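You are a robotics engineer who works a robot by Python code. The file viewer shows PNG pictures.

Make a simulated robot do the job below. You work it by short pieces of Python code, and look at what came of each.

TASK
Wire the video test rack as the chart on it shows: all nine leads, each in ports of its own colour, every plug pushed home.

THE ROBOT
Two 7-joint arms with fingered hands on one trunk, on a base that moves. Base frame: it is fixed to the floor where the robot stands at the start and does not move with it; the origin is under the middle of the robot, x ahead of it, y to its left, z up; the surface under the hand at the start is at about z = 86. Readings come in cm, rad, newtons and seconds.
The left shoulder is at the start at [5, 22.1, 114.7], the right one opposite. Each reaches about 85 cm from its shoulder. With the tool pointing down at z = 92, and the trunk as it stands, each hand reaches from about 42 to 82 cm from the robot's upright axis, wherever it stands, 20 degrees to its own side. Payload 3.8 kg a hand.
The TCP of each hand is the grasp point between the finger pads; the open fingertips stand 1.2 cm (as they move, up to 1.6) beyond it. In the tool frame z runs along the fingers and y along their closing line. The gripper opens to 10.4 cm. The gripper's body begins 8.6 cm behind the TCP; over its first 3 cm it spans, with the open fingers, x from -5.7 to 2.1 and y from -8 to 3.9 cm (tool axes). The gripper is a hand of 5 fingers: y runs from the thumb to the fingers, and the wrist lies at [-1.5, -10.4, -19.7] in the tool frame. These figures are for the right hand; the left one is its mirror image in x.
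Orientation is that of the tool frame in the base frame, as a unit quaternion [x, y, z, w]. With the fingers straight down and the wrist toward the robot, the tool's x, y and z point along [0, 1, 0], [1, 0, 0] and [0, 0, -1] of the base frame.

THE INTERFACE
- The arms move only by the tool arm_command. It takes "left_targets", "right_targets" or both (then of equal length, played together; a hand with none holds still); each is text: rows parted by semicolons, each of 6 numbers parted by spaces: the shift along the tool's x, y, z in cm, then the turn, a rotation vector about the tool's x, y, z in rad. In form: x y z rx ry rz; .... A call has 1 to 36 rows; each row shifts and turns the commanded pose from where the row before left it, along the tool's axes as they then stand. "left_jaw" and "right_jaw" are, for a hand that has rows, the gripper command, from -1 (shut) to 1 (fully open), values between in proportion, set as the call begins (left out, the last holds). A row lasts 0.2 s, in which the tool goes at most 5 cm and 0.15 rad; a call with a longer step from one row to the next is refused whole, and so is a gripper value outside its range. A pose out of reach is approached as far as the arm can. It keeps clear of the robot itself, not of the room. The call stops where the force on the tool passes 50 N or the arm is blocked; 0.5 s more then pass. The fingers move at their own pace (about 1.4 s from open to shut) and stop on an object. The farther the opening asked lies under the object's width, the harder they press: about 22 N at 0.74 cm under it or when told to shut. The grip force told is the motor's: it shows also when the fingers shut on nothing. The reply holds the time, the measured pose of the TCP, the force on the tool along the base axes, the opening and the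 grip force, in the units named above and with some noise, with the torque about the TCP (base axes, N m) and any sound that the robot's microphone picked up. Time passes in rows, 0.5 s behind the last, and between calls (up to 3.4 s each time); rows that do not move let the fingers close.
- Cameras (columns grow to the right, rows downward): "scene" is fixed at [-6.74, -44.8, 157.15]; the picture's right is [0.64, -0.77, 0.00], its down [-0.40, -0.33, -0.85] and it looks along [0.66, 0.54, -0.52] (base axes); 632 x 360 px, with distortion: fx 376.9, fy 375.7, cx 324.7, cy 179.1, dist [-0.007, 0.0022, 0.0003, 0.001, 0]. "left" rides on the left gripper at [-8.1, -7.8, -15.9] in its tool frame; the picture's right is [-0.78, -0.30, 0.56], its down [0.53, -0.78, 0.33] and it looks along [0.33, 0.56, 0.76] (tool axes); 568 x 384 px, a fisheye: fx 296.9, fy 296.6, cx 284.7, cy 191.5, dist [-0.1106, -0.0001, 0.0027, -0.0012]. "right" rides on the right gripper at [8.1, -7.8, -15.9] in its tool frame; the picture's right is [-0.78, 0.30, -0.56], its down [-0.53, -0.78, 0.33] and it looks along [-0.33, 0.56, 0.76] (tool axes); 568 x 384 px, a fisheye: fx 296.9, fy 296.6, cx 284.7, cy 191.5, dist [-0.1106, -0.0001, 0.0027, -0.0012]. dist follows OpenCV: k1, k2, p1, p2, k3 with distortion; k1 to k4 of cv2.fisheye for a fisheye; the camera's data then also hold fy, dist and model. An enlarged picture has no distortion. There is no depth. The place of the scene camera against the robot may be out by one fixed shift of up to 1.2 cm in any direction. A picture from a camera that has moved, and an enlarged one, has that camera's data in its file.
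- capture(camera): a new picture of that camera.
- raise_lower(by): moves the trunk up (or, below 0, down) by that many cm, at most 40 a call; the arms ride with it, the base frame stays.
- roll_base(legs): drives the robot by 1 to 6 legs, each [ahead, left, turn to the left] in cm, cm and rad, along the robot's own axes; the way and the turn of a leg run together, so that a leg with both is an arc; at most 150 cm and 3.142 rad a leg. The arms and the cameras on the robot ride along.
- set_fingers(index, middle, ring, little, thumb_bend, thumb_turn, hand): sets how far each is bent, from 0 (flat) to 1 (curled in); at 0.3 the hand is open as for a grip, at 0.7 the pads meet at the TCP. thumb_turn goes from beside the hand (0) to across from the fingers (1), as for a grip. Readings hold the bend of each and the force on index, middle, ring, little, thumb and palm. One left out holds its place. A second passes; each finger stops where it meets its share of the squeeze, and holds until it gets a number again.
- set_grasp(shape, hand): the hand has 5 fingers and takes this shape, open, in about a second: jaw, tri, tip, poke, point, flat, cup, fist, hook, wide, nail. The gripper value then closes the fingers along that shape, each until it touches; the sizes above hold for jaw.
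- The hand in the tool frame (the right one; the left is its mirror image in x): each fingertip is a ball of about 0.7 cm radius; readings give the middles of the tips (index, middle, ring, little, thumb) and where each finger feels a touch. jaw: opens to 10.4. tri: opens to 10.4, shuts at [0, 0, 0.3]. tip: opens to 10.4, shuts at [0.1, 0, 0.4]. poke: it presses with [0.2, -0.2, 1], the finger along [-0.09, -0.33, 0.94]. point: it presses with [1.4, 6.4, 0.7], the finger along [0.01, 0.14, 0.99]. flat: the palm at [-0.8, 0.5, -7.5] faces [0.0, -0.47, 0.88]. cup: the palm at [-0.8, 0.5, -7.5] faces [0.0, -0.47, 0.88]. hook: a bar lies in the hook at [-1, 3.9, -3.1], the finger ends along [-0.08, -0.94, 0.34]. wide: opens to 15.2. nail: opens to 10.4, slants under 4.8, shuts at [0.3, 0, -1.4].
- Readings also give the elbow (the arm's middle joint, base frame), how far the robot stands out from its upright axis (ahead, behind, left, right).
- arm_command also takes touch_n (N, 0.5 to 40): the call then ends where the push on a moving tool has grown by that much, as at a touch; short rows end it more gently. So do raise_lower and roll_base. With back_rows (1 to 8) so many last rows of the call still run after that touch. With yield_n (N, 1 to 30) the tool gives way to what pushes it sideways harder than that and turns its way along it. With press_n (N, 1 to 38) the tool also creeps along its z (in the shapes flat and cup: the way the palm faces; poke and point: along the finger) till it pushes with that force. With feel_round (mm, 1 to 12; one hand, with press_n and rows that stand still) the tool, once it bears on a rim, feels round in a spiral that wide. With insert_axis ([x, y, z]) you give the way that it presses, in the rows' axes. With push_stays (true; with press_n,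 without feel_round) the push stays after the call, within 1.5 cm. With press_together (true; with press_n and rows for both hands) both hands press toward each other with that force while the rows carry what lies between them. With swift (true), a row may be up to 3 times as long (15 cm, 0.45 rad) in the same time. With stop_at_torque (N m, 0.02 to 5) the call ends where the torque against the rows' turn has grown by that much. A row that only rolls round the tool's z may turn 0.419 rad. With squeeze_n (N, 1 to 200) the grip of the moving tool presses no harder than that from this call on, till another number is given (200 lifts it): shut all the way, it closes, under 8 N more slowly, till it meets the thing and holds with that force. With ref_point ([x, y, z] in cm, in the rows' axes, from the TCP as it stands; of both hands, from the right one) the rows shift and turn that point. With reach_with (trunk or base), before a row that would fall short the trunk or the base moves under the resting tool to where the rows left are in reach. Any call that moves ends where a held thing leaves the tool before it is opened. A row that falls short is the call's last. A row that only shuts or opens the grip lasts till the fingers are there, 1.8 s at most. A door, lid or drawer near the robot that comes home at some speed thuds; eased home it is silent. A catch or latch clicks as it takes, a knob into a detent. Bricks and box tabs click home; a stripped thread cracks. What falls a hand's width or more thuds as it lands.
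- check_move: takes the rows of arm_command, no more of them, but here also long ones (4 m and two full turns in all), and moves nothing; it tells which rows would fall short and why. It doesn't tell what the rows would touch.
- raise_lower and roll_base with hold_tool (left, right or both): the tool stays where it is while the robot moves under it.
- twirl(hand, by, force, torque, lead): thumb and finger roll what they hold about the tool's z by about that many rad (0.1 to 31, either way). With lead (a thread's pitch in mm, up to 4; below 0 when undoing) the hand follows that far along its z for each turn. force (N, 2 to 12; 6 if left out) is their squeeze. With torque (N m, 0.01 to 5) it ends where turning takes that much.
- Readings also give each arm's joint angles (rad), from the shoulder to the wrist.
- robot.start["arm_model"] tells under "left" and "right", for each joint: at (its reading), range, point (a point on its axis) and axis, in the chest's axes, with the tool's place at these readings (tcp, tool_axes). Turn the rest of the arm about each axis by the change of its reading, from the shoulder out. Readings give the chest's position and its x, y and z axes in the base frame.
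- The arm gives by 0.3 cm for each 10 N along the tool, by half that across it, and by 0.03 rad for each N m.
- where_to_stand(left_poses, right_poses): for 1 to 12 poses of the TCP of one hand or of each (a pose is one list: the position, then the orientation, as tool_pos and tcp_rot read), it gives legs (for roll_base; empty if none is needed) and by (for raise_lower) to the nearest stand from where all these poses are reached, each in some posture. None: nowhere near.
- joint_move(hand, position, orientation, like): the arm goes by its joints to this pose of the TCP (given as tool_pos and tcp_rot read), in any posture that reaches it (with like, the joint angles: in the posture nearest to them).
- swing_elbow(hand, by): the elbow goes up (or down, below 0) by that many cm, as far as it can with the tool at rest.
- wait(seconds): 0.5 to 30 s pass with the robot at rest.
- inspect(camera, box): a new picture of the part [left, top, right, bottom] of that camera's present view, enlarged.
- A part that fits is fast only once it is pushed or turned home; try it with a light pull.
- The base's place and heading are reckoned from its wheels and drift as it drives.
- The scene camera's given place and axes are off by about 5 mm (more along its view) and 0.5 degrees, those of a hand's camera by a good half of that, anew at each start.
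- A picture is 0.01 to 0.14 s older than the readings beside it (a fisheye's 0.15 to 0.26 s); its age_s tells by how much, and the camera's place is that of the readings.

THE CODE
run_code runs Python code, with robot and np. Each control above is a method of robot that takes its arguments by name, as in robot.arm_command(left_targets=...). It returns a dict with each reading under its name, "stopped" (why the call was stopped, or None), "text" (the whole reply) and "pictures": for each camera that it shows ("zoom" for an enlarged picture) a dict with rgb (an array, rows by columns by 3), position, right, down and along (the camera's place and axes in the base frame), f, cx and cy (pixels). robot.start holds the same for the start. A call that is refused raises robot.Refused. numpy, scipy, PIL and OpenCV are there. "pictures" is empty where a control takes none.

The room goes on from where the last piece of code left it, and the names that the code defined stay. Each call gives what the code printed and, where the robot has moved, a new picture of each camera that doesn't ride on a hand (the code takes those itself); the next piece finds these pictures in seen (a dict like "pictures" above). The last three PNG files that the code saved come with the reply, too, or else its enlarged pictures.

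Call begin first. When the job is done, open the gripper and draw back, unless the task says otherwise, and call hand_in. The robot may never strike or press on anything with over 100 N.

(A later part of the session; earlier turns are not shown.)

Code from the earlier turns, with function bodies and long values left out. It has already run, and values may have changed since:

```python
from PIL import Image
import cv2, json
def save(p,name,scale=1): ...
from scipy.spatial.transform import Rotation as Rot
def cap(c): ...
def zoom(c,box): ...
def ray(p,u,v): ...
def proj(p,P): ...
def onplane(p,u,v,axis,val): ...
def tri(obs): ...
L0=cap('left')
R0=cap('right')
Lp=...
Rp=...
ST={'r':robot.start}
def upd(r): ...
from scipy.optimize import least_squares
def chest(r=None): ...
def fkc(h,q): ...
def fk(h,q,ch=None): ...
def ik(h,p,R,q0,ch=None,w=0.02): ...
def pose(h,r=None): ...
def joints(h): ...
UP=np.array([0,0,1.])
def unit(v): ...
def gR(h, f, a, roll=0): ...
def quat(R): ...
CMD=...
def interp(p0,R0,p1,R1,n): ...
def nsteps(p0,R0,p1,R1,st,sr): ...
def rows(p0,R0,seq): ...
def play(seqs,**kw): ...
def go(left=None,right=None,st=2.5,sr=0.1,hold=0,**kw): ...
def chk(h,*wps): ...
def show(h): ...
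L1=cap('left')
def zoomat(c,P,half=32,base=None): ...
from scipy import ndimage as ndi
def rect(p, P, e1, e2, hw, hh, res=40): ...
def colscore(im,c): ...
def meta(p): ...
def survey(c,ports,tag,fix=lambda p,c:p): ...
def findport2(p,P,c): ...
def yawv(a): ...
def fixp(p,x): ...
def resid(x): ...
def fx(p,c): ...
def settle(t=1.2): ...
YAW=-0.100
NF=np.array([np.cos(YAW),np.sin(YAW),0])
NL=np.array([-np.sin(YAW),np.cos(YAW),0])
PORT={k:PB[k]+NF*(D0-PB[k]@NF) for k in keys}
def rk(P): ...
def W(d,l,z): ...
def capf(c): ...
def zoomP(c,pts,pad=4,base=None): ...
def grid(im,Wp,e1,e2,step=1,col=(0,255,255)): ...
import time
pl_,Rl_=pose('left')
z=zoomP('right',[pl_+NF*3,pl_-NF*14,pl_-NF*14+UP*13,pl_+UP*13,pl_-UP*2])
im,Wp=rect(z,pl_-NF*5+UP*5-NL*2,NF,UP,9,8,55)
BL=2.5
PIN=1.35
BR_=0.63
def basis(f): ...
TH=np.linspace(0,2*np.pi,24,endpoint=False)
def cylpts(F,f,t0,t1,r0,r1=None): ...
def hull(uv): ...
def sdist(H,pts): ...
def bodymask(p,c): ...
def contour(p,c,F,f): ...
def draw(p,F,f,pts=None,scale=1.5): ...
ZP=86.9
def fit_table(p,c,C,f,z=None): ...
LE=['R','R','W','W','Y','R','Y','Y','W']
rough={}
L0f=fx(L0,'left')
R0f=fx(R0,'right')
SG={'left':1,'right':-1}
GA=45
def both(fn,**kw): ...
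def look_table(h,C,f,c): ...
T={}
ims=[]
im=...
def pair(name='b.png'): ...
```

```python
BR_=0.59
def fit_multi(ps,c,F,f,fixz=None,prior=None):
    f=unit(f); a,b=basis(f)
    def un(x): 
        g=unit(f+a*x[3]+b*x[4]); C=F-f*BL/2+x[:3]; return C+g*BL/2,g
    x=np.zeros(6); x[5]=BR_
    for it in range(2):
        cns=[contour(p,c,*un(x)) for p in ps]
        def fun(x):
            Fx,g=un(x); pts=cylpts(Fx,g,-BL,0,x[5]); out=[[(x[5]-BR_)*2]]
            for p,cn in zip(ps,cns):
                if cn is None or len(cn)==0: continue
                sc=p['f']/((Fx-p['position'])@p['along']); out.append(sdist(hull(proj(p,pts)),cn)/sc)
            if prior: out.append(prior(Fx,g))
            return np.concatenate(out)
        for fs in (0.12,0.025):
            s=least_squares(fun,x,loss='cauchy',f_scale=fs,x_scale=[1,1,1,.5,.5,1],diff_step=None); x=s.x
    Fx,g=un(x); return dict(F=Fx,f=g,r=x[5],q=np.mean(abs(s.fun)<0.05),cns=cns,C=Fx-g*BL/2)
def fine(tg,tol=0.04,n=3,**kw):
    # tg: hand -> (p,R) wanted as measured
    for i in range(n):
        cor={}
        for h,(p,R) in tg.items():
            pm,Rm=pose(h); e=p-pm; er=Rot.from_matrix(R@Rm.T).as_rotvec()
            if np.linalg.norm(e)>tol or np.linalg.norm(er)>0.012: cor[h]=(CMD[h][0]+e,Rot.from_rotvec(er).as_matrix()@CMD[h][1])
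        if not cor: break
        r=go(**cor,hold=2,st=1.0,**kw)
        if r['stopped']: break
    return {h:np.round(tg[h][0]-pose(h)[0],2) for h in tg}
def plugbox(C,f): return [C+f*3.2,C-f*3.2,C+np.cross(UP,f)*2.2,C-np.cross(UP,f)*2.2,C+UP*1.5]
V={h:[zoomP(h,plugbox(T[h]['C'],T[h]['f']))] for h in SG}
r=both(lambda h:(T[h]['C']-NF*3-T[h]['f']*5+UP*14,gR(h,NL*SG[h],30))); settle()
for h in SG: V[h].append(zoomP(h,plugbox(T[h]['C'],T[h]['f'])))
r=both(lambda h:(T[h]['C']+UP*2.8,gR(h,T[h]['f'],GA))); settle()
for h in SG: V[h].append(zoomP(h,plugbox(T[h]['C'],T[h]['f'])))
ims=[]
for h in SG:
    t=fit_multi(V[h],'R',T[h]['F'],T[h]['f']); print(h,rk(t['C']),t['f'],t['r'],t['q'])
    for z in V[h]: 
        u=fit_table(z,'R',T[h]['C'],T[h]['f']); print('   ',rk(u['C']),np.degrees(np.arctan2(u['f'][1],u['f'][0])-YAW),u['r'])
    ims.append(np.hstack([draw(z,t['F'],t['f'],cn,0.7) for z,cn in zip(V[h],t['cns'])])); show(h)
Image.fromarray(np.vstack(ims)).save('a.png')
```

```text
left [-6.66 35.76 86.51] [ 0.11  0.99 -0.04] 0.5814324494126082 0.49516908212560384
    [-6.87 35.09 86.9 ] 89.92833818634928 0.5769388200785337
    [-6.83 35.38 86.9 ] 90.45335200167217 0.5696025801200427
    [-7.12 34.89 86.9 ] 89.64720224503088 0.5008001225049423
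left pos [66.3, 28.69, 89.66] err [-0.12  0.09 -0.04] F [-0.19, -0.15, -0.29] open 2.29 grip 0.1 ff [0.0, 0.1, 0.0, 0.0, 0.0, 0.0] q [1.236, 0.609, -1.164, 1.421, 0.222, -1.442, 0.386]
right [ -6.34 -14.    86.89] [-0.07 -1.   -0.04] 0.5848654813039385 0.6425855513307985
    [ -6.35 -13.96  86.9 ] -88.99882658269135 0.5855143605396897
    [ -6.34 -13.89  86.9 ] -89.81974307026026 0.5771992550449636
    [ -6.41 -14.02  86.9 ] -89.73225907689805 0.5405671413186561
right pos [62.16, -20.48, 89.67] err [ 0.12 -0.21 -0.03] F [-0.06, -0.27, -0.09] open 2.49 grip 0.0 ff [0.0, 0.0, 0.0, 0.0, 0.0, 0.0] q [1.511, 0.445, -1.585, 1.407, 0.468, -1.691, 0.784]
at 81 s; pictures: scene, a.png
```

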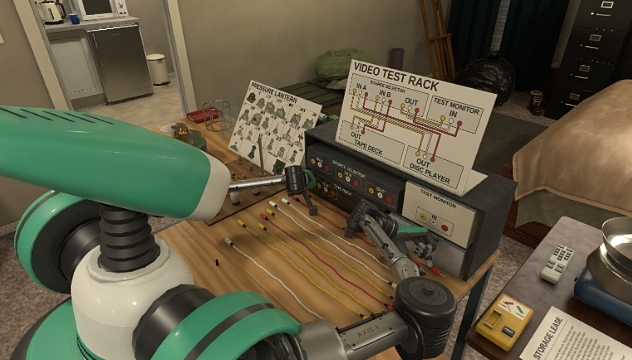

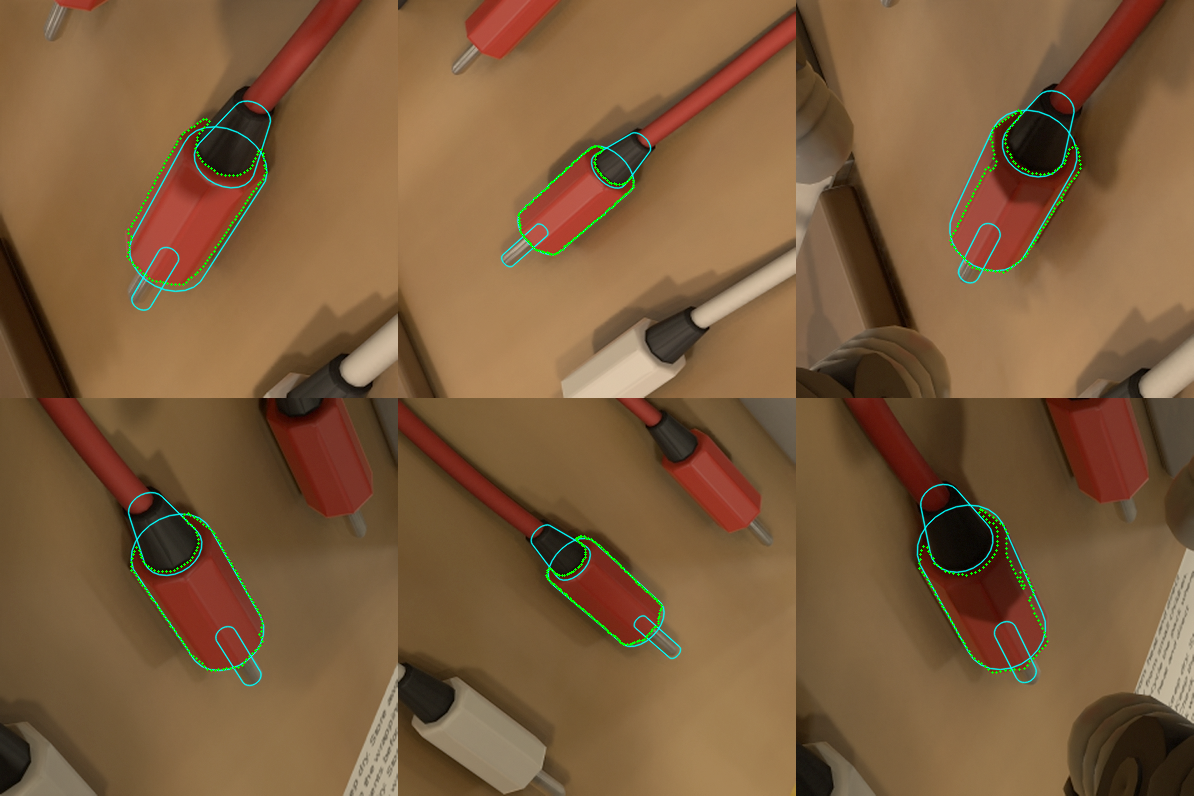

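```python
T['left']['C']=W(-6.72,35.6,86.7); T['left']['f']=NL.copy(); T['right']['C']=W(-6.35,-13.95,86.9); T['right']['f']=-NL
def tips(h,r=None):
    r=r or ST['r']; p,R=pose(h,r); t=np.array(r[h+'_fingertips']); return p+t[[0,4]]@R.T
for h in SG:
    R=gR(h,T[h]['f'],GA); P=T[h]['C']-T[h]['f']*0.52; P[2]=88.2
    go(**{h:(P,R)},st=1,hold=2); print(fine({h:(P,R)},tol=0.06))
    r=go(**{h:(CMD[h][0]-UP*1.6,None)},st=0.1,touch_n=2.0)
    show(h); print(r[h+'_ft_force'],[rk(t) for t in tips(h)])
    r=settle(0.6); show(h)
ims=[np.asarray(zoomP(h,plugbox(T[h]['C'],T[h]['f']))['rgb']) for h in SG]
Image.fromarray(np.hstack(ims)).save('a.png')
```

```text
{'left': array([-0.03, -0.01,  0.05])}
STOPPED: stopped in row 14 (left hand): the force on the tool changed by as much as was asked; the commanded pose now lies on the row's line, as far along as the tool got
left pos [66.61, 28.42, 87.09] err [0. 0. 0.] F [0.6, 0.9, 1.1] open 2.44 grip 0.1 ff [0.9, 0.1, 0.1, 0.0, 0.3, 0.0] q [1.203, 0.583, -1.173, 1.375, 0.187, -1.401, 0.412]
[0.6, 0.9, 1.1] [array([-4.92, 35.22, 86.83]), array([-8.61, 35.12, 86.86])]
left pos [66.6, 28.42, 87.09] err [-0.01  0.    0.  ] F [-0.5, -0.1, 1.59] open 2.62 grip 4.0 ff [1.0, 0.1, 0.0, 0.0, 0.3, 0.0] q [1.203, 0.585, -1.173, 1.375, 0.187, -1.401, 0.412]
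STOPPED: stopped in row 4 (left hand): the held thing left the tool; the commanded pose is now the measured one
{'right': array([ 0.15,  0.21, -0.1 ])}
STOPPED: stopped in row 14 (right hand): the force on the tool changed by as much as was asked; the commanded pose now lies on the row's line, as far along as the tool got
right pos [62.06, -19.83, 87.07] err [0. 0. 0.] F [-0.2, -0.2, 1.4] open 2.49 grip 0.0 ff [0.8, 0.0, 0.1, 0.0, 0.4, 0.1] q [1.468, 0.396, -1.59, 1.339, 0.443, -1.682, 0.81]
[-0.2, -0.2, 1.4] [array([ -4.41, -13.81,  86.77]), array([ -8.37, -13.75,  86.82])]
right pos [62.07, -19.78, 87.12] err [0.01 0.05 0.05] F [-0.29, 0.08, 1.97] open 1.99 grip 0.0 ff [0.3, 0.0, 0.1, 0.0, 1.3, 0.0] q [1.47, 0.394, -1.59, 1.337, 0.445, -1.682, 0.81]
at 97 s; pictures: scene, a.png
```

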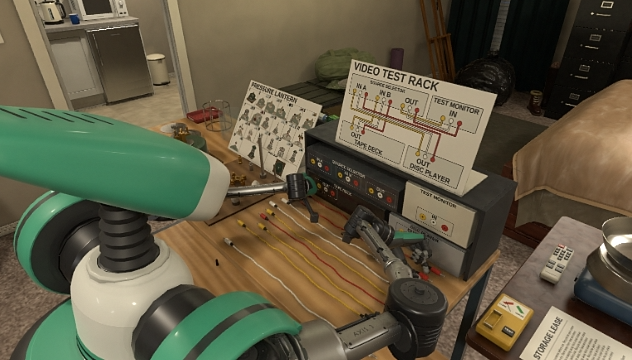

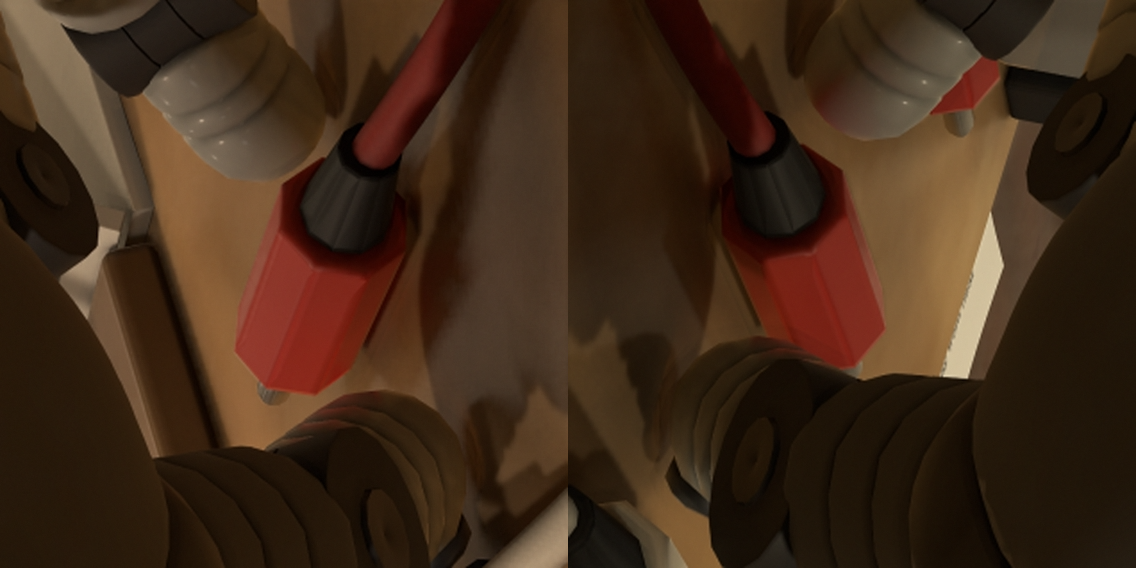

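```python
ZT=87.08
r=both(lambda h:(np.r_[CMD[h][0][:2],ZT+0.1],gR(h,T[h]['f'],GA)),hold=2)
for h in SG: show(h); print([rk(t) for t in tips(h)])
r=both(lambda h:(None,None),left_jaw=-1,right_jaw=-1,squeeze_n=6,hold=8)
for h in SG: show(h); print([rk(t) for t in tips(h)],r[h+'_fingertips'])
r=both(lambda h:(None,None),left_jaw=-1,right_jaw=-1,squeeze_n=20,hold=4)
for h in SG: show(h); print([rk(t) for t in tips(h)],r[h+'_fingertips'])
print(r['text'])
ims=[np.asarray(zoomP(h,plugbox(T[h]['C'],T[h]['f']))['rgb']) for h in SG]
Image.fromarray(np.hstack(ims)).save('a.png')
```

```text
left pos [66.59, 28.41, 87.12] err [-0.02 -0.01 -0.06] F [0.01, 0.24, 0.44] open 2.26 grip 0.0 ff [0.0, 0.0, 0.1, 0.0, 0.3, 0.1] q [1.203, 0.585, -1.176, 1.379, 0.18, -1.403, 0.415]
[array([-4.79, 35.18, 86.87]), array([-8.71, 35.15, 86.94])]
right pos [62.07, -19.71, 87.27] err [0.01 0.12 0.09] F [-0.23, -0.17, 0.34] open 2.6 grip 0.1 ff [0.0, 0.0, 0.1, 0.1, 0.1, 0.0] q [1.47, 0.408, -1.588, 1.361, 0.442, -1.681, 0.813]
[array([ -4.62, -13.74,  87.01]), array([ -8.34, -13.47,  87.04])]
left pos [66.59, 28.44, 87.14] err [-0.02  0.02 -0.04] F [0.28, 0.06, 0.7] open 0.87 grip 2.7 ff [4.6, 0.0, 0.1, 0.0, 3.1, 0.0] q [1.203, 0.585, -1.176, 1.379, 0.178, -1.401, 0.415]
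[array([-5.7 , 35.2 , 86.75]), array([-7.98, 35.18, 86.92])] [[-0.1, 0.98, 0.46], [0.73, -0.29, -5.37], [2.45, -0.6, -6.1], [3.63, -0.73, -6.61], [0.01, -1.3, 0.32]]
right pos [62.08, -19.7, 87.29] err [0.02 0.13 0.11] F [-0.14, 0.07, 0.57] open 0.53 grip 6.0 ff [4.6, 0.0, 0.1, 0.0, 4.9, 0.1] q [1.47, 0.408, -1.588, 1.36, 0.442, -1.681, 0.813]
[array([ -5.55, -13.6 ,  86.88]), array([ -7.54, -13.67,  87.13])] [[0.15, 0.81, 0.43], [-0.83, -0.19, -5.83], [-2.51, -0.33, -6.5], [-3.78, -0.59, -7.02], [-0.07, -1.18, 0.3]]
STOPPED: stopped in row 4 (right hand): the held thing left the tool; the commanded pose is now the measured one
left pos [66.49, 28.48, 87.24] err [0. 0. 0.] F [-0.28, -0.22, 2.71] open 0.66 grip 16.1 ff [18.0, 0.0, 0.0, 0.0, 13.8, 0.0] q [1.203, 0.585, -1.175, 1.379, 0.178, -1.405, 0.415]
[array([-5.83, 35.1 , 86.78]), array([-7.85, 35.12, 87.09])] [[-0.24, 0.96, 0.42], [0.76, -0.21, -5.92], [2.56, -0.4, -6.55], [3.61, -0.6, -7.0], [0.0, -1.06, 0.2]]
right pos [62.07, -19.71, 87.23] err [0. 0. 0.] F [0.86, -0.27, 3.63] open 0.0 grip 19.9 ff [0.0, 0.0, 0.0, 0.0, 0.0, 0.1] q [1.468, 0.408, -1.588, 1.358, 0.44, -1.679, 0.813]
[array([ -6.51, -13.44,  86.91]), array([ -6.69, -13.96,  87.66])] [[0.21, -0.14, 0.24], [-0.89, -0.44, -4.74], [-2.56, -0.72, -5.48], [-3.73, -0.79, -6.13], [-0.69, -0.32, 0.08]]
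t: 103.0
left_tool_pos: [66.49, 28.48, 87.24]
left_tcp_rot: [0.684, 0.62, 0.286, -0.256]
left_ft_force: [0.0, 1.5, 2.8]
left_mean force: [-0.28, -0.22, 2.71]
left_torque: [0.01, -0.04, 0.01]
left_opening: 0.66
left_gripper_force: 16.1
left_shape: tip
left_bend: [0.67, 1.0, 1.0, 1.0, 0.66, 1.0]
left_finger forces: [18.0, 0.0, 0.0, 0.0, 13.8, 0.0]
left_fingertips: [[-0.24, 0.96, 0.42], [0.76, -0.21, -5.92], [2.56, -0.4, -6.55], [3.61, -0.6, -7.0], [0.0, -1.06, 0.2]]
left_touch: [[-0.28, 0.53, 0.61], -, -, -, [-0.21, -0.62, 0.36]]
left_joint angles: [1.203, 0.585, -1.175, 1.379, 0.178, -1.405, 0.415]
left_elbow: [28.37, 35.97, 102.82]
right_tool_pos: [62.07, -19.71, 87.23]
right_tcp_rot: [0.684, 0.622, -0.282, 0.256]
right_ft_force: [-0.7, -0.2, 0.2]
right_mean force: [0.86, -0.27, 3.63]
right_torque: [0.03, -0.03, 0.0]
right_opening: 0.0
right_gripper_force: 19.9
right_shape: tip
right_bend: [0.72, 0.93, 0.95, 0.96, 0.7, 1.0]
right_finger forces: [0.0, 0.0, 0.0, 0.0, 0.0, 0.1]
right_fingertips: [[0.21, -0.14, 0.24], [-0.89, -0.44, -4.74], [-2.56, -0.72, -5.48], [-3.73, -0.79, -6.13], [-0.69, -0.32, 0.08]]
right_joint angles: [1.468, 0.408, -1.588, 1.358, 0.44, -1.679, 0.813]
right_elbow: [32.03, -31.12, 107.97]
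left joints allow a turn about the tool's z of: [1.396, -1.396]
right joints allow a turn about the tool's z of: [1.222, -1.745]
trunk travel left (down, up): [-22.5, 23.1]
robot x, y, heading: [-0.1, -0.07, 0.006]
stands out: [70.2, 31.6, 43.7, 37.7]
chest position: [1.09, 0.03, 115.41]
chest axes: [[0.9901, 0.0001, -0.14], [-0.0001, 1.0, 0.0], [0.14, 0.0, 0.9901]]
stopped in row 4 (right hand): the held thing left the tool; the commanded pose is now the measured one
at 103 s; pictures: scene, a.png
```

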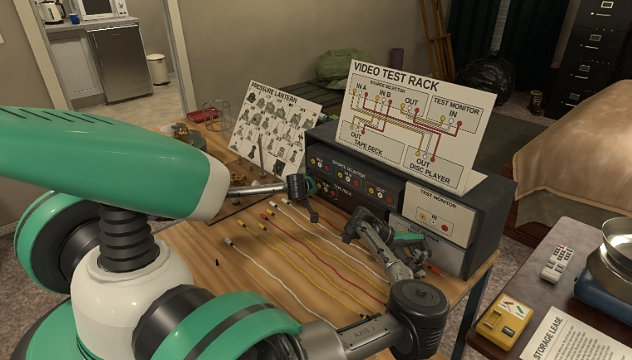

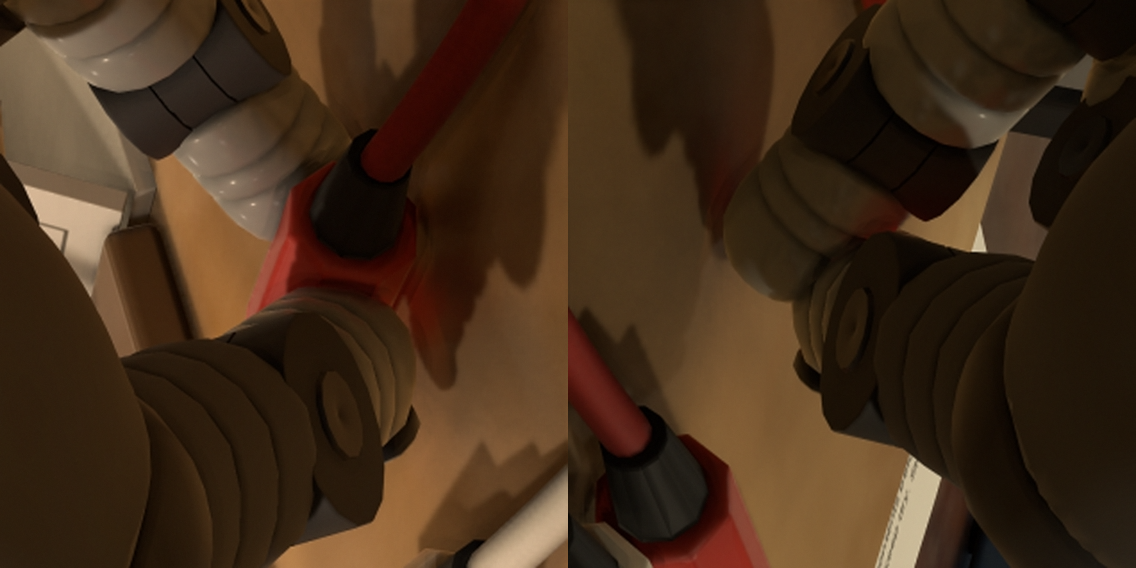

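```python
r=go(left=(None,None),left_jaw=-1,squeeze_n=10,hold=2); show('left')
r=go(right=(CMD['right'][0]+UP*2.5,None),st=0.6); 
r=go(right=(CMD['right'][0]+UP*5-NF*3,None),right_jaw=-0.55)
r=go(left=(CMD['left'][0]+UP*4-NL*1.5,None),st=0.6); settle(); show('left'); print(r['left_fingertips'],r.get('left_touch'))
pair('b.png')
pl_,Rl_=pose('left')
save(zoomP('left',plugbox(pl_,NL)),'a.png',1.5)
```

```text
left pos [66.54, 28.3, 87.06] err [ 0.05 -0.18 -0.18] F [0.1, 0.5, 2.71] open 0.71 grip 9.2 ff [9.0, 0.0, 0.1, 0.0, 9.7, 0.0] q [1.201, 0.585, -1.175, 1.381, 0.178, -1.405, 0.415]
left pos [66.28, 26.83, 91.33] err [-0.06 -0.16  0.09] F [-0.06, 0.48, -0.04] open 0.94 grip 4.7 ff [3.9, 0.1, 0.1, 0.0, 3.6, 0.0] q [1.248, 0.569, -1.145, 1.431, 0.204, -1.496, 0.372]
[[-0.05, 1.01, 0.46], [0.85, -0.19, -5.58], [2.51, -0.47, -6.27], [3.77, -0.67, -6.81], [-0.08, -1.2, 0.22]] [[-0.2, 0.51, 0.53], None, None, None, [-0.16, -0.67, 0.44]]
at 110 s; pictures: scene, b.png, a.png
```

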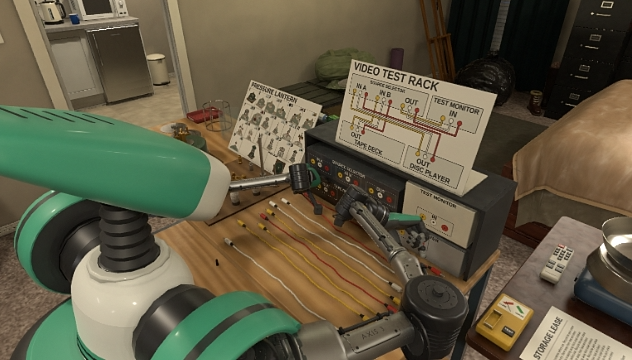

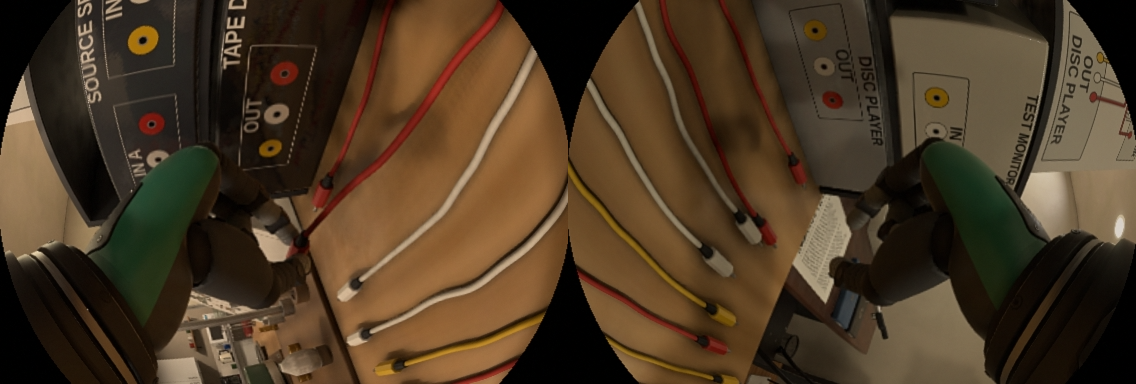

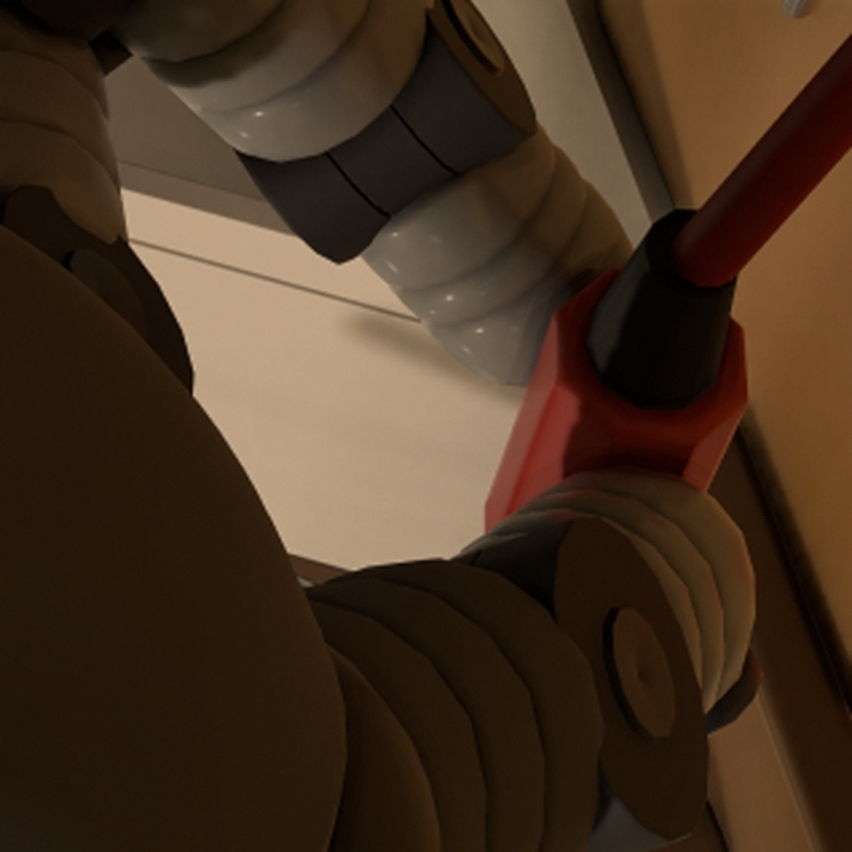

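```python
r=go(left=(W(-11,33,96),gR('left',NL,GA)),right=(W(-14,-6,102),gR('right',-NL,GA)),st=1.5)
r=go(left=(W(-10,25,96),gR('left',NF,GA)),right=(W(-8,6,104),gR('right',yawv(0.15),GA)),st=1.5,sr=0.08); settle(); show('left'); print(r['left_fingertips'],r.get('left_touch'))
pair('b.png')
pl_,Rl_=pose('left')
zo=zoomP('left',plugbox(pl_,NF)); zt=zoomP('right',plugbox(pl_,NF)); zs=zoomP('scene',plugbox(pl_,NF),pad=20)
Image.fromarray(np.hstack([zo['rgb'],zt['rgb']]).astype(np.uint8)).save('a.png')
```

```text
left pos [62.37, 18.72, 95.88] err [ 0.07 -0.15 -0.12] F [0.14, 0.0, 0.1] open 0.84 grip 4.6 ff [3.9, 0.0, 0.0, 0.1, 3.6, 0.1] q [1.206, 1.004, -1.025, 1.651, 1.73, -0.805, -1.531]
[[-0.05, 1.01, 0.46], [0.85, -0.19, -5.58], [2.51, -0.47, -6.27], [3.77, -0.67, -6.81], [-0.06, -1.17, 0.26]] [[-0.18, 0.49, 0.51], None, None, None, [-0.23, -0.62, 0.4]]
at 119 s; pictures: scene, b.png, a.png
```

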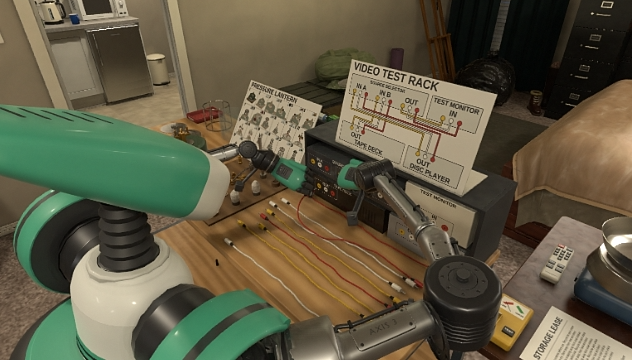

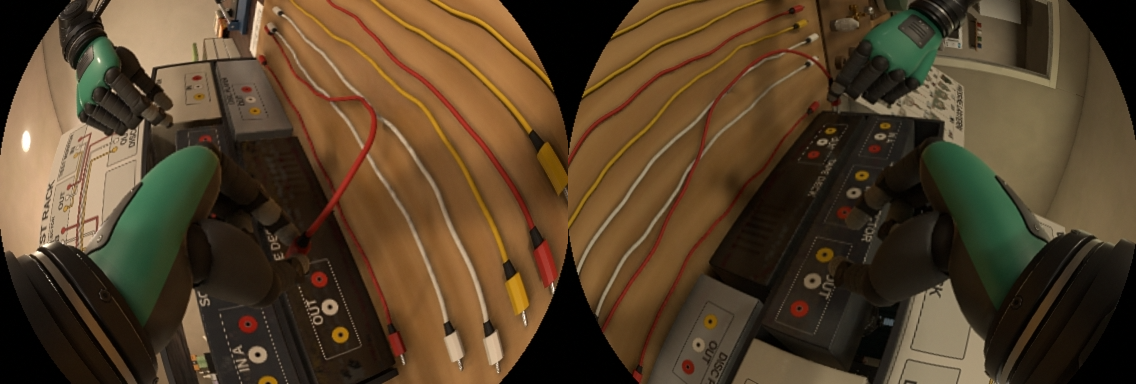

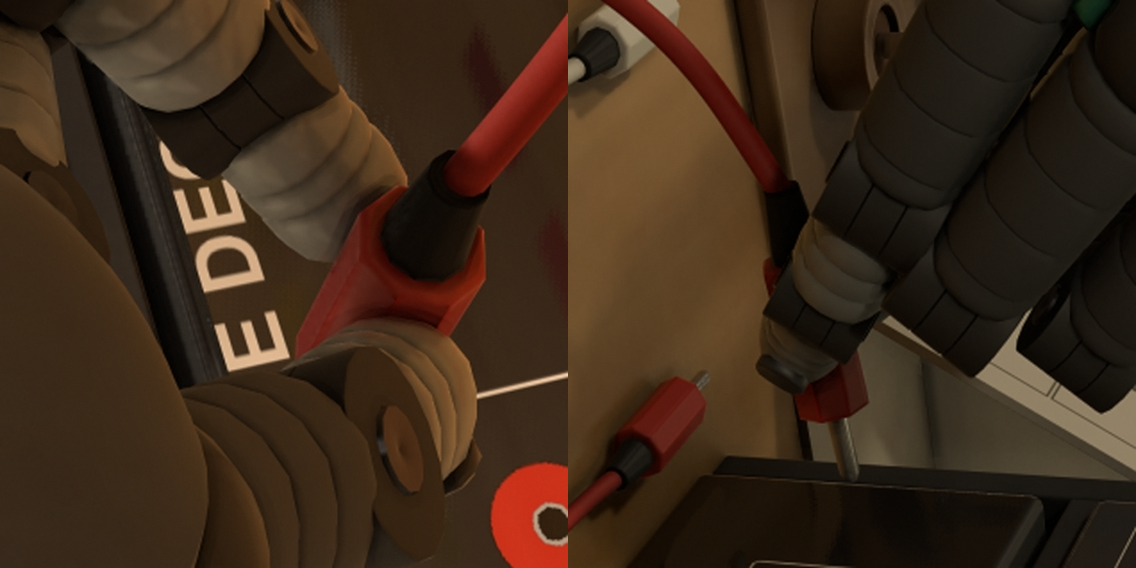

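```python
def touchmid(h):
    r=ST['r']; p,R=pose(h); t=r.get(h+'_touch')
    if t and t[0] is not None and t[4] is not None: return p+R@((np.array(t[0])+np.array(t[4]))/2)
    return p+R@[0,0,0.4]
def angs(f): return np.round([np.degrees(np.arctan2(f@NL,f@NF)),np.degrees(np.arcsin(f[2]))],1)
M=touchmid('left'); F0=M+NF*1.6
t=fit_multi([zo,zt],'R',F0,NF); print(rk(t['F']),rk(M),angs(t['f']),t['r'],t['q'])
Image.fromarray(np.hstack([draw(z,t['F'],t['f'],cn,1) for z,cn in zip([zo,zt],t['cns'])])).save('a.png')
for sq in (12,12,200):
    r=go(left=(None,None),left_jaw=-1,squeeze_n=sq,hold=3) if sq<100 else settle(3); show('left'); print(r['left_fingertips'][::4],r.get('left_touch'))
zo2=zoomP('left',plugbox(pl_,NF)); zt2=zoomP('right',plugbox(pl_,NF))
Image.fromarray(np.hstack([draw(z,t['F'],t['f'],None,1) for z in [zo2,zt2]])).save('b.png')
```

```text
[-8.03 24.8  95.34] [-9.74 24.97 95.47] [-5.6  6.3] 0.42583015994730417 0.4940119760479042
left pos [62.37, 18.72, 95.88] err [ 0.07 -0.15 -0.12] F [-0.2, 0.28, -0.08] open 0.71 grip 5.2 ff [4.5, 0.0, 0.0, 0.0, 4.2, 0.0] q [1.206, 1.004, -1.025, 1.651, 1.73, -0.805, -1.531]
[[-0.05, 1.01, 0.46], [-0.06, -1.03, 0.31]] [[-0.24, 0.55, 0.5], None, None, None, [-0.03, -0.71, 0.34]]
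left pos [62.37, 18.72, 95.88] err [ 0.07 -0.15 -0.12] F [0.3, -0.1, -0.27] open 0.71 grip 5.7 ff [4.5, 0.0, 0.1, 0.0, 4.3, 0.1] q [1.206, 1.002, -1.025, 1.651, 1.73, -0.805, -1.531]
[[-0.05, 1.01, 0.46], [-0.06, -1.03, 0.31]] [[-0.23, 0.66, 0.54], None, None, None, [-0.1, -0.61, 0.41]]
left pos [62.37, 18.72, 95.88] err [ 0.07 -0.15 -0.12] F [0.04, -0.05, -0.17] open 0.71 grip 5.3 ff [4.5, 0.0, 0.0, 0.1, 4.3, 0.0] q [1.206, 1.004, -1.025, 1.651, 1.73, -0.805, -1.531]
[[-0.05, 1.01, 0.46], [-0.06, -1.03, 0.31]] [[-0.16, 0.57, 0.48], None, None, None, [-0.02, -0.53, 0.42]]
at 123 s; pictures: scene, a.png, b.png
```

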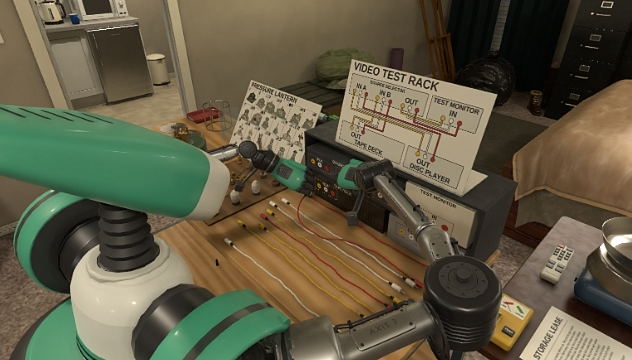

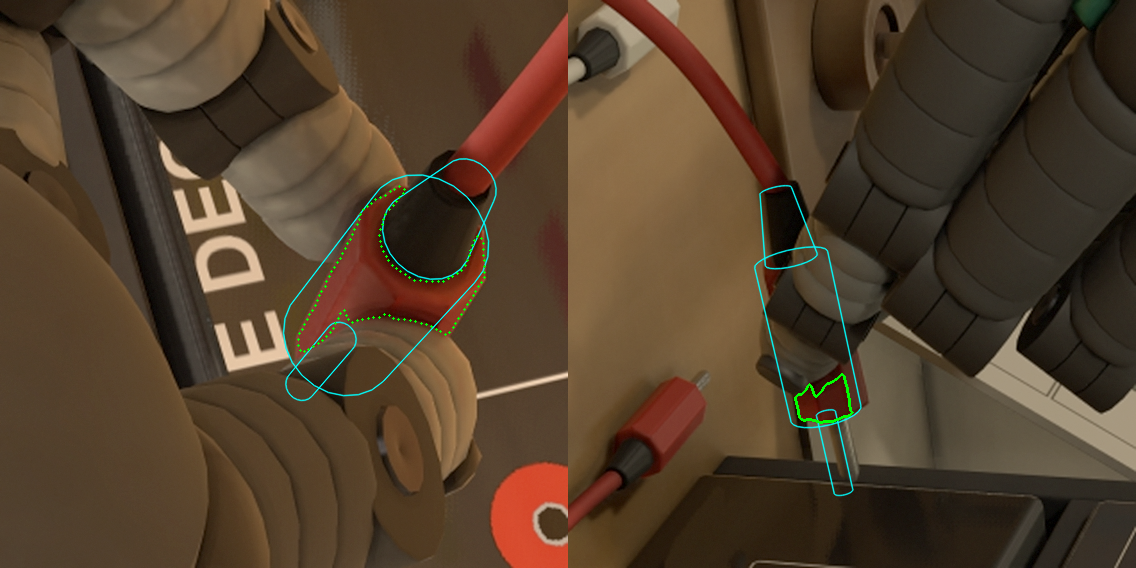

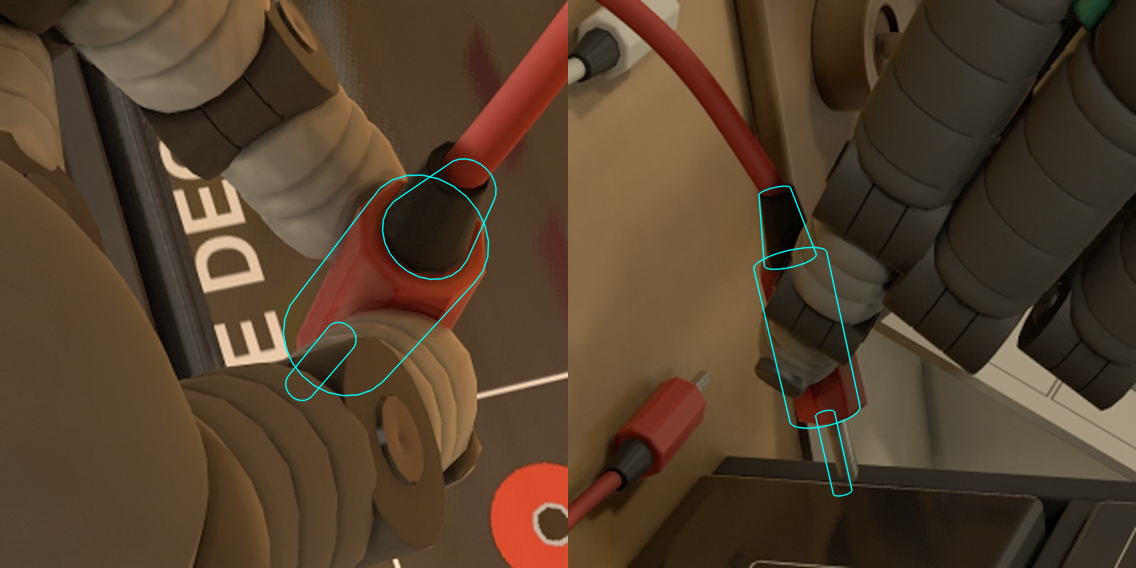

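```python
def fit_marks(marks,F,f,M=None,free=None):
    # marks: (picture,t along the axis from the front face,u,v)
    a,b=basis(f)
    def un(x): g=unit(f+a*x[3]+b*x[4]); return F+x[:3],g
    def fun(x):
        Fx,g=un(x); out=[]
        for p,t,u,v in marks:
            P=Fx+g*t+(x[5:8] if (free is not None and p is free) else 0); sc=p['f']/((P-p['position'])@p['along']); out+=list((proj(p,P)-[u,v])/sc)
        out+=list(x[5:8]*0.2)
        return np.array(out)
    s=least_squares(fun,np.zeros(8)); return (*un(s.x),s.x[5:8],s.fun)
F,f,off,res=fit_marks([(zt2,PIN,283,478),(zt2,-3.55,210,186),(zo2,-3.55,461,166),(zo2,-2.5,421,230)],F0,NF,free=zt2)
print(rk(F),angs(f),off,res)
pl_,Rl_=pose('left'); GF={'left':(Rl_.T@(F-pl_),Rl_.T@f)}; print(GF)
def plug(h):
    p,R=pose(h); return p+R@GF[h][0],R@GF[h][1]
def aim(h,k,gap,dl=0,dz=0,Rnom=None,pitch=0,yaw=0):
    # tool pose that puts the pin tip gap cm before port k, along the port's axis
    Rn=Rnom if Rnom is not None else gR(h,NF,GA); g=Rn@GF[h][1]
    want=unit(NF+UP*np.tan(np.radians(pitch))+NL*np.tan(np.radians(yaw)))
    ax=np.cross(g,want); Rc=Rot.from_rotvec(unit(ax)*np.arcsin(np.linalg.norm(ax))).as_matrix() if np.linalg.norm(ax)>1e-6 else np.eye(3)
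    R=Rc@Rn; tip=PORT[k]-NF*gap+NL*dl+UP*dz
    return tip-R@(GF[h][0]+GF[h][1]*PIN),R
tg=aim('left','TR',1.5)
r=go(left=tg,right=(W(-8,8,101),gR('right',yawv(0.1),GA)),st=1,hold=2); print(fine({'left':tg})); settle(); show('left')
F,f=plug('left')
def inbox(F,f,k): return [F+f*2,F-f*4,F+UP*1.5,F-UP*1.5,PORT[k]+UP*1.3,PORT[k]-UP*1.3,PORT[k]+NL*1.3,PORT[k]-NL*1.3]
zo=zoomP('left',inbox(F,f,'TR')+[PORT['TW']+NL*1.2]); zt=zoomP('right',inbox(F,f,'TR'))
Image.fromarray(np.hstack([draw(z,F,f,None,1.25) for z in [zo,zt]])).save('a.png'); pair()
```

```text
[-8.16 25.01 95.38] [-0.7  5.5] [ 0.04 -0.01  0.04] [ 0.   -0.   -0.    0.   -0.01  0.02  0.01 -0.02  0.01 -0.    0.01]
{'left': (array([ 0.89, -0.15,  1.59]), array([0.77, 0.01, 0.63]))}
{'left': array([0.1 , 0.02, 0.03])}
left pos [67.59, 17.93, 91.42] err [ 0.03 -0.1  -0.01] F [0.36, 0.06, 0.14] open 0.71 grip 5.6 ff [4.5, 0.0, 0.1, 0.0, 4.2, 0.1] q [1.251, 0.756, -1.049, 1.285, 1.731, -0.904, -1.639]
at 129 s; pictures: scene, a.png, b.png
```

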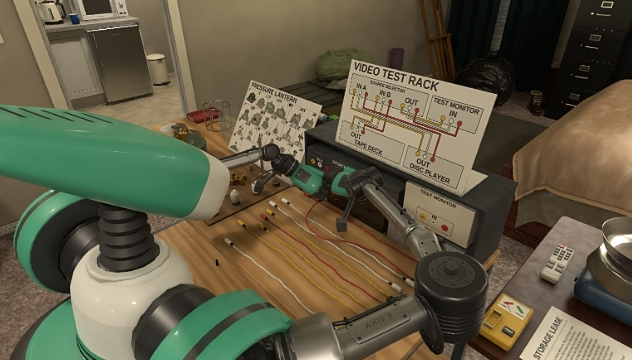

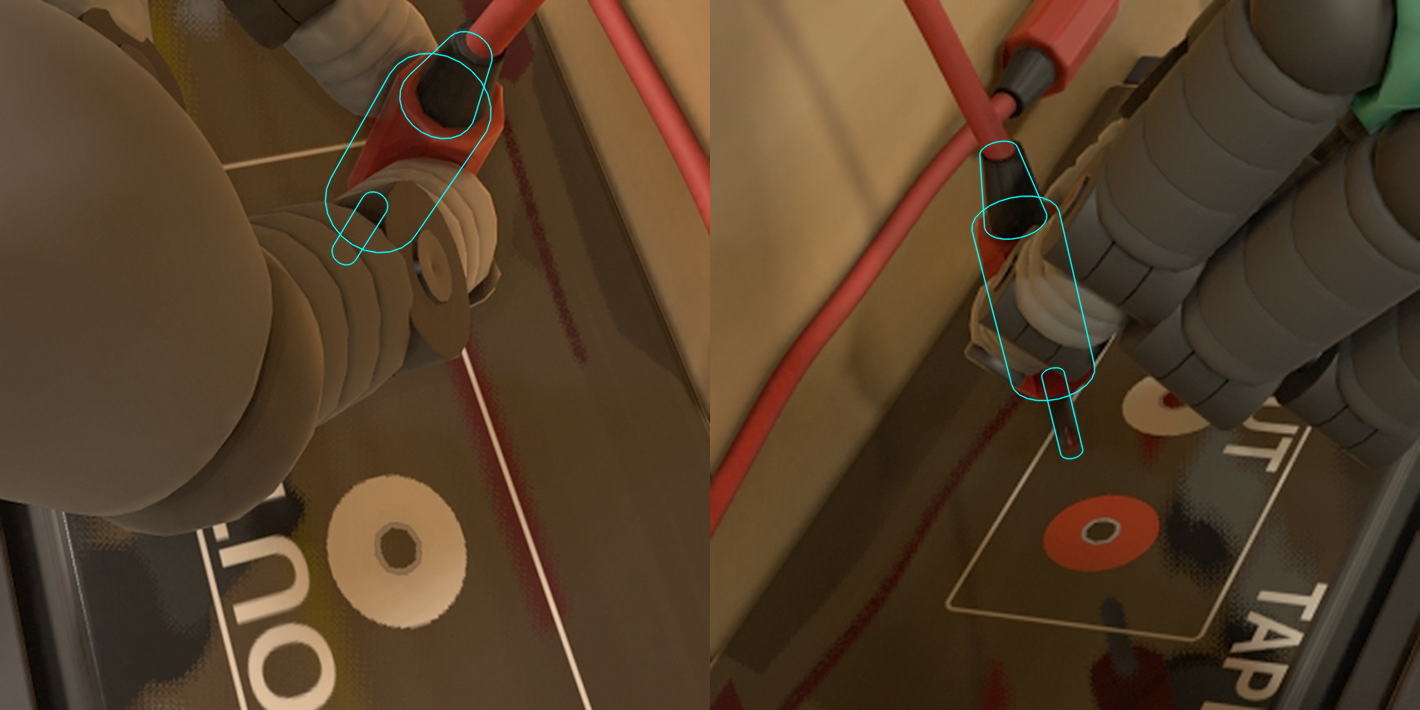

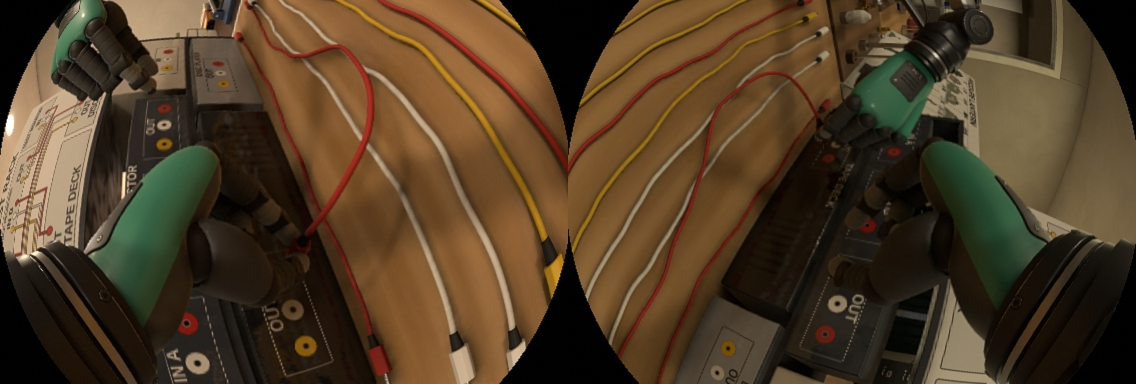

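```python
DIM=dict(rb=0.60,L=2.5,r1=0.40,r2=0.26,lr=1.05,rc=0.19,rp=0.16)
def chans(p,c):
    key='_ch'+c
    if key in p: return p[key]
    f=cv2.GaussianBlur(np.asarray(p['rgb']).astype(np.float32),(0,0),1.0)+6; lr,lg,lb=np.log(f[...,0]),np.log(f[...,1]),np.log(f[...,2])
    col={'R':(lr-lg)*2.0,'Y':(lg-lb)*1.5,'W':lb*1.2}[c]
    p[key]={'dark':-lr,'col':col,'bright':lr}; return p[key]
def ring(F,f,t,r,n=24,ph=0):
    a,b=basis(f); th=np.linspace(0,2*np.pi,n,endpoint=False)+ph
    return F+f*t+r*(np.cos(th)[:,None]*a+np.sin(th)[:,None]*b)
def parts(p,F,f,ph,D):
    L=D['L']
    return {'body':hull(proj(p,np.vstack([ring(F,f,0,D['rb'],8,ph),ring(F,f,-L,D['rb'],8,ph)]))),
            'rel':hull(proj(p,np.vstack([ring(F,f,-L,D['r1']),ring(F,f,-L-D['lr'],D['r2'])]))),
            'cab':hull(proj(p,np.vstack([ring(F,f,-L-D['lr'],D['rc']),ring(F,f,-L-D['lr']-1.5,D['rc'])]))),
            'pin':hull(proj(p,np.vstack([ring(F,f,0,D['rp'],12),ring(F,f,PIN-0.15,D['rp'],12),ring(F,f,PIN,0.07,6)])))}
def samples(H,step):
    e=np.roll(H,-1,0)-H; L=np.linalg.norm(e,axis=1); cs=np.r_[0,np.cumsum(L)]; s=np.arange(0,cs[-1],step); i=np.clip(np.searchsorted(cs,s,side='right')-1,0,len(H)-1)
    P=H[i]+e[i]*((s-cs[i])/np.maximum(L[i],1e-9))[:,None]; n=np.stack([e[i,1],-e[i,0]],1)/np.maximum(L[i],1e-9)[:,None]
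    if ((H.mean(0)-P)*n).sum(1).mean()>0: n=-n
    return P,n
def search(ch,P,n,w,thr):
    s=np.arange(-w-2,w+2.01,0.5); X=P[:,None,:]+s[None,:,None]*n[:,None,:]
    v=ndi.map_coordinates(ch,[X[...,1],X[...,0]],order=1,mode='nearest'); g=(v[:,:-8]-v[:,8:]); ss=s[4:-4]
    k=np.argmax(g*np.exp(-0.5*(ss/(w*0.9))**2),1); gm=g[np.arange(len(P)),k]
    ok=(gm>thr)&(k>0)&(k<len(ss)-1)&(P.min(1)>3)&(P[:,0]<ch.shape[1]-4)&(P[:,1]<ch.shape[0]-4)
    return (P+ss[k][:,None]*n)[ok],np.minimum(gm[ok]/(3*thr),1)
def edges(p,c,F,f,ph,D,w):
    sc=p['f']/((F-p['position'])@p['along']); H=parts(p,F,f,ph,D); ch=chans(p,c); out={}
    behind=(F-p['position'])@f>1
    P,n=samples(H['body'],0.05*sc); ok=(sdist(H['rel'],P)>0.06*sc)&(sdist(H['cab'],P)>0.06*sc); out['body']=search(ch['col'],P[ok],n[ok],w*sc,0.16)
    P,n=samples(H['rel'],0.035*sc); ok=(sdist(H['cab'],P)>0.05*sc); out['rel']=search(ch['dark'],P[ok],n[ok],w*sc,0.2)
    P,n=samples(H['cab'],0.025*sc); ok=(sdist(H['rel'],P)<-0.01*sc)&(np.linalg.norm(P-proj(p,F-f*(D['L']+D['lr'])),axis=1)<0.3*sc); out['cab']=search(ch['bright'],P[ok],n[ok],w*sc,0.2)
    return out,sc
def fit_edges(ps,c,F,f,D=None,prior=None,ws=(0.22,0.15,0.1,0.06,0.04),ph0=0.0,free=(),offs=0,marks=()):
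    D=dict(D or DIM); f=unit(f); a,b=basis(f); Rr=F-f*D['L']; nf=len(free)
    def un(x):
        g=unit(f+a*x[3]+b*x[4]); DD=dict(D); DD.update({k:D[k]+x[6+i] for i,k in enumerate(free)}); return Rr+x[:3]+g*DD['L'],g,ph0+x[5],DD
    def off(x,i): return x[6+nf+3*(i-1):6+nf+3*i] if (offs and i>0) else np.zeros(3)
    x=np.zeros(6+nf+(3*(len(ps)-1) if offs else 0))
    for w in ws:
        Fx,g,ph,DD=un(x); E=[edges(p,c,Fx+off(x,i),g,ph,DD,w) for i,p in enumerate(ps)]
        def fun(x):
            Fx,g,ph,DD=un(x); out=[x[6+nf:]*offs,[x[5]*0.01]]
            if prior: out.append(prior(Fx,g))
            for i,t,u,v in marks: out.append((proj(ps[i],Fx+off(x,i)+g*t)-[u,v])/E[i][1]*3)
            hard=np.concatenate(out); out=[]
            for i,(p,(e,sc)) in enumerate(zip(ps,E)):
                H=parts(p,Fx+off(x,i),g,ph,DD)
                for k,(P,wt) in e.items():
                    if len(P): out.append(sdist(H[k],P)/sc*wt)
            r=np.concatenate(out); fs=max(w*0.25,0.012)
            return np.r_[hard,np.sign(r)*fs*np.sqrt(np.log1p((r/fs)**2))]
        s=least_squares(fun,x,diff_step=None,max_nfev=15); x=s.x
    Fx,g,ph,DD=un(x); score=0
    for i,(p,(e,sc)) in enumerate(zip(ps,E)):
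        H=parts(p,Fx+off(x,i),g,ph,DD)
        for k,(P,wt) in e.items():
            if len(P): score+=(wt*np.exp(-0.5*(sdist(H[k],P)/sc/0.015)**2)).sum()
    return dict(F=Fx,f=g,ph=ph,D=DD,E=E,score=score,offs=[off(x,i) for i in range(len(ps))],C=Fx-g*DD['L']/2)
def draw2(p,t,i=0,scale=1.0,pts=True,gamma=0.65):
    im=cv2.resize(np.asarray(p['rgb']).astype(np.uint8),None,fx=scale,fy=scale,interpolation=cv2.INTER_CUBIC); im=(255*(im/255.)**gamma).astype(np.uint8)
    o=t['offs'][i] if i is not None else 0
    for k,H in parts(p,t['F']+o,t['f'],t['ph'],t['D']).items():
        cv2.polylines(im,[(((H+.5)*scale-.5)*16).round().astype(np.int32)],True,(0,255,255),1,cv2.LINE_AA,4)
    if pts and i is not None:
        for k,(P,wt) in t['E'][i][0].items():
            for u,v in P[::2]: cv2.circle(im,(int((u+.5)*scale),int((v+.5)*scale)),1,(0,255,0),-1)
    return im
t0=time.time(); ims=[]
for h in SG:
    u=fit_table(V[h][0],'R',T[h]['C'],T[h]['f'],86.7)
    best=None
    for ph in (0,np.pi/8):
        t=fit_edges(V[h][:2],'R',u['F'],u['f'],free=('rb','r1','r2','lr','rc','L'),offs=0.5,prior=lambda F,g:np.array([g[2]*20,(F[2]-86.7)*5]),ph0=ph)
        print(h,rk(t['C']),angs(t['f']),round(t['ph'],2),{k:round(v,3) for k,v in t['D'].items()},t['offs'][1],round(t['score']))
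        if best is None or t['score']>best['score']: best=t
    ims.append(draw2(V[h][0],best,0,1.2))
Image.fromarray(np.hstack(ims)).save('a.png'); print(time.time()-t0)
```

```text
left [-6.7  35.43 86.7 ] [90.4  0. ] 0.05 {'rb': np.float64(0.609), 'L': np.float64(2.471), 'r1': np.float64(0.396), 'r2': np.float64(0.264), 'lr': np.float64(1.107), 'rc': np.float64(0.19), 'rp': 0.16} [-0.05  0.1   0.05] 425
left [-6.7  35.43 86.7 ] [90.4  0. ] 0.05 {'rb': np.float64(0.609), 'L': np.float64(2.47), 'r1': np.float64(0.396), 'r2': np.float64(0.264), 'lr': np.float64(1.102), 'rc': np.float64(0.185), 'rp': 0.16} [-0.05  0.1   0.05] 425
right [ -6.19 -14.28  86.7 ] [-89.6   0. ] -0.01 {'rb': np.float64(0.621), 'L': np.float64(2.488), 'r1': np.float64(0.397), 'r2': np.float64(0.269), 'lr': np.float64(1.122), 'rc': np.float64(0.187), 'rp': 0.16} [ 0.    0.1  -0.12] 430
right [ -6.19 -14.28  86.7 ] [-89.6   0. ] 0.77 {'rb': np.float64(0.621), 'L': np.float64(2.488), 'r1': np.float64(0.397), 'r2': np.float64(0.269), 'lr': np.float64(1.12), 'rc': np.float64(0.185), 'rp': 0.16} [ 0.    0.1  -0.12] 431
17.568291902542114
at 129 s; pictures: a.png
```

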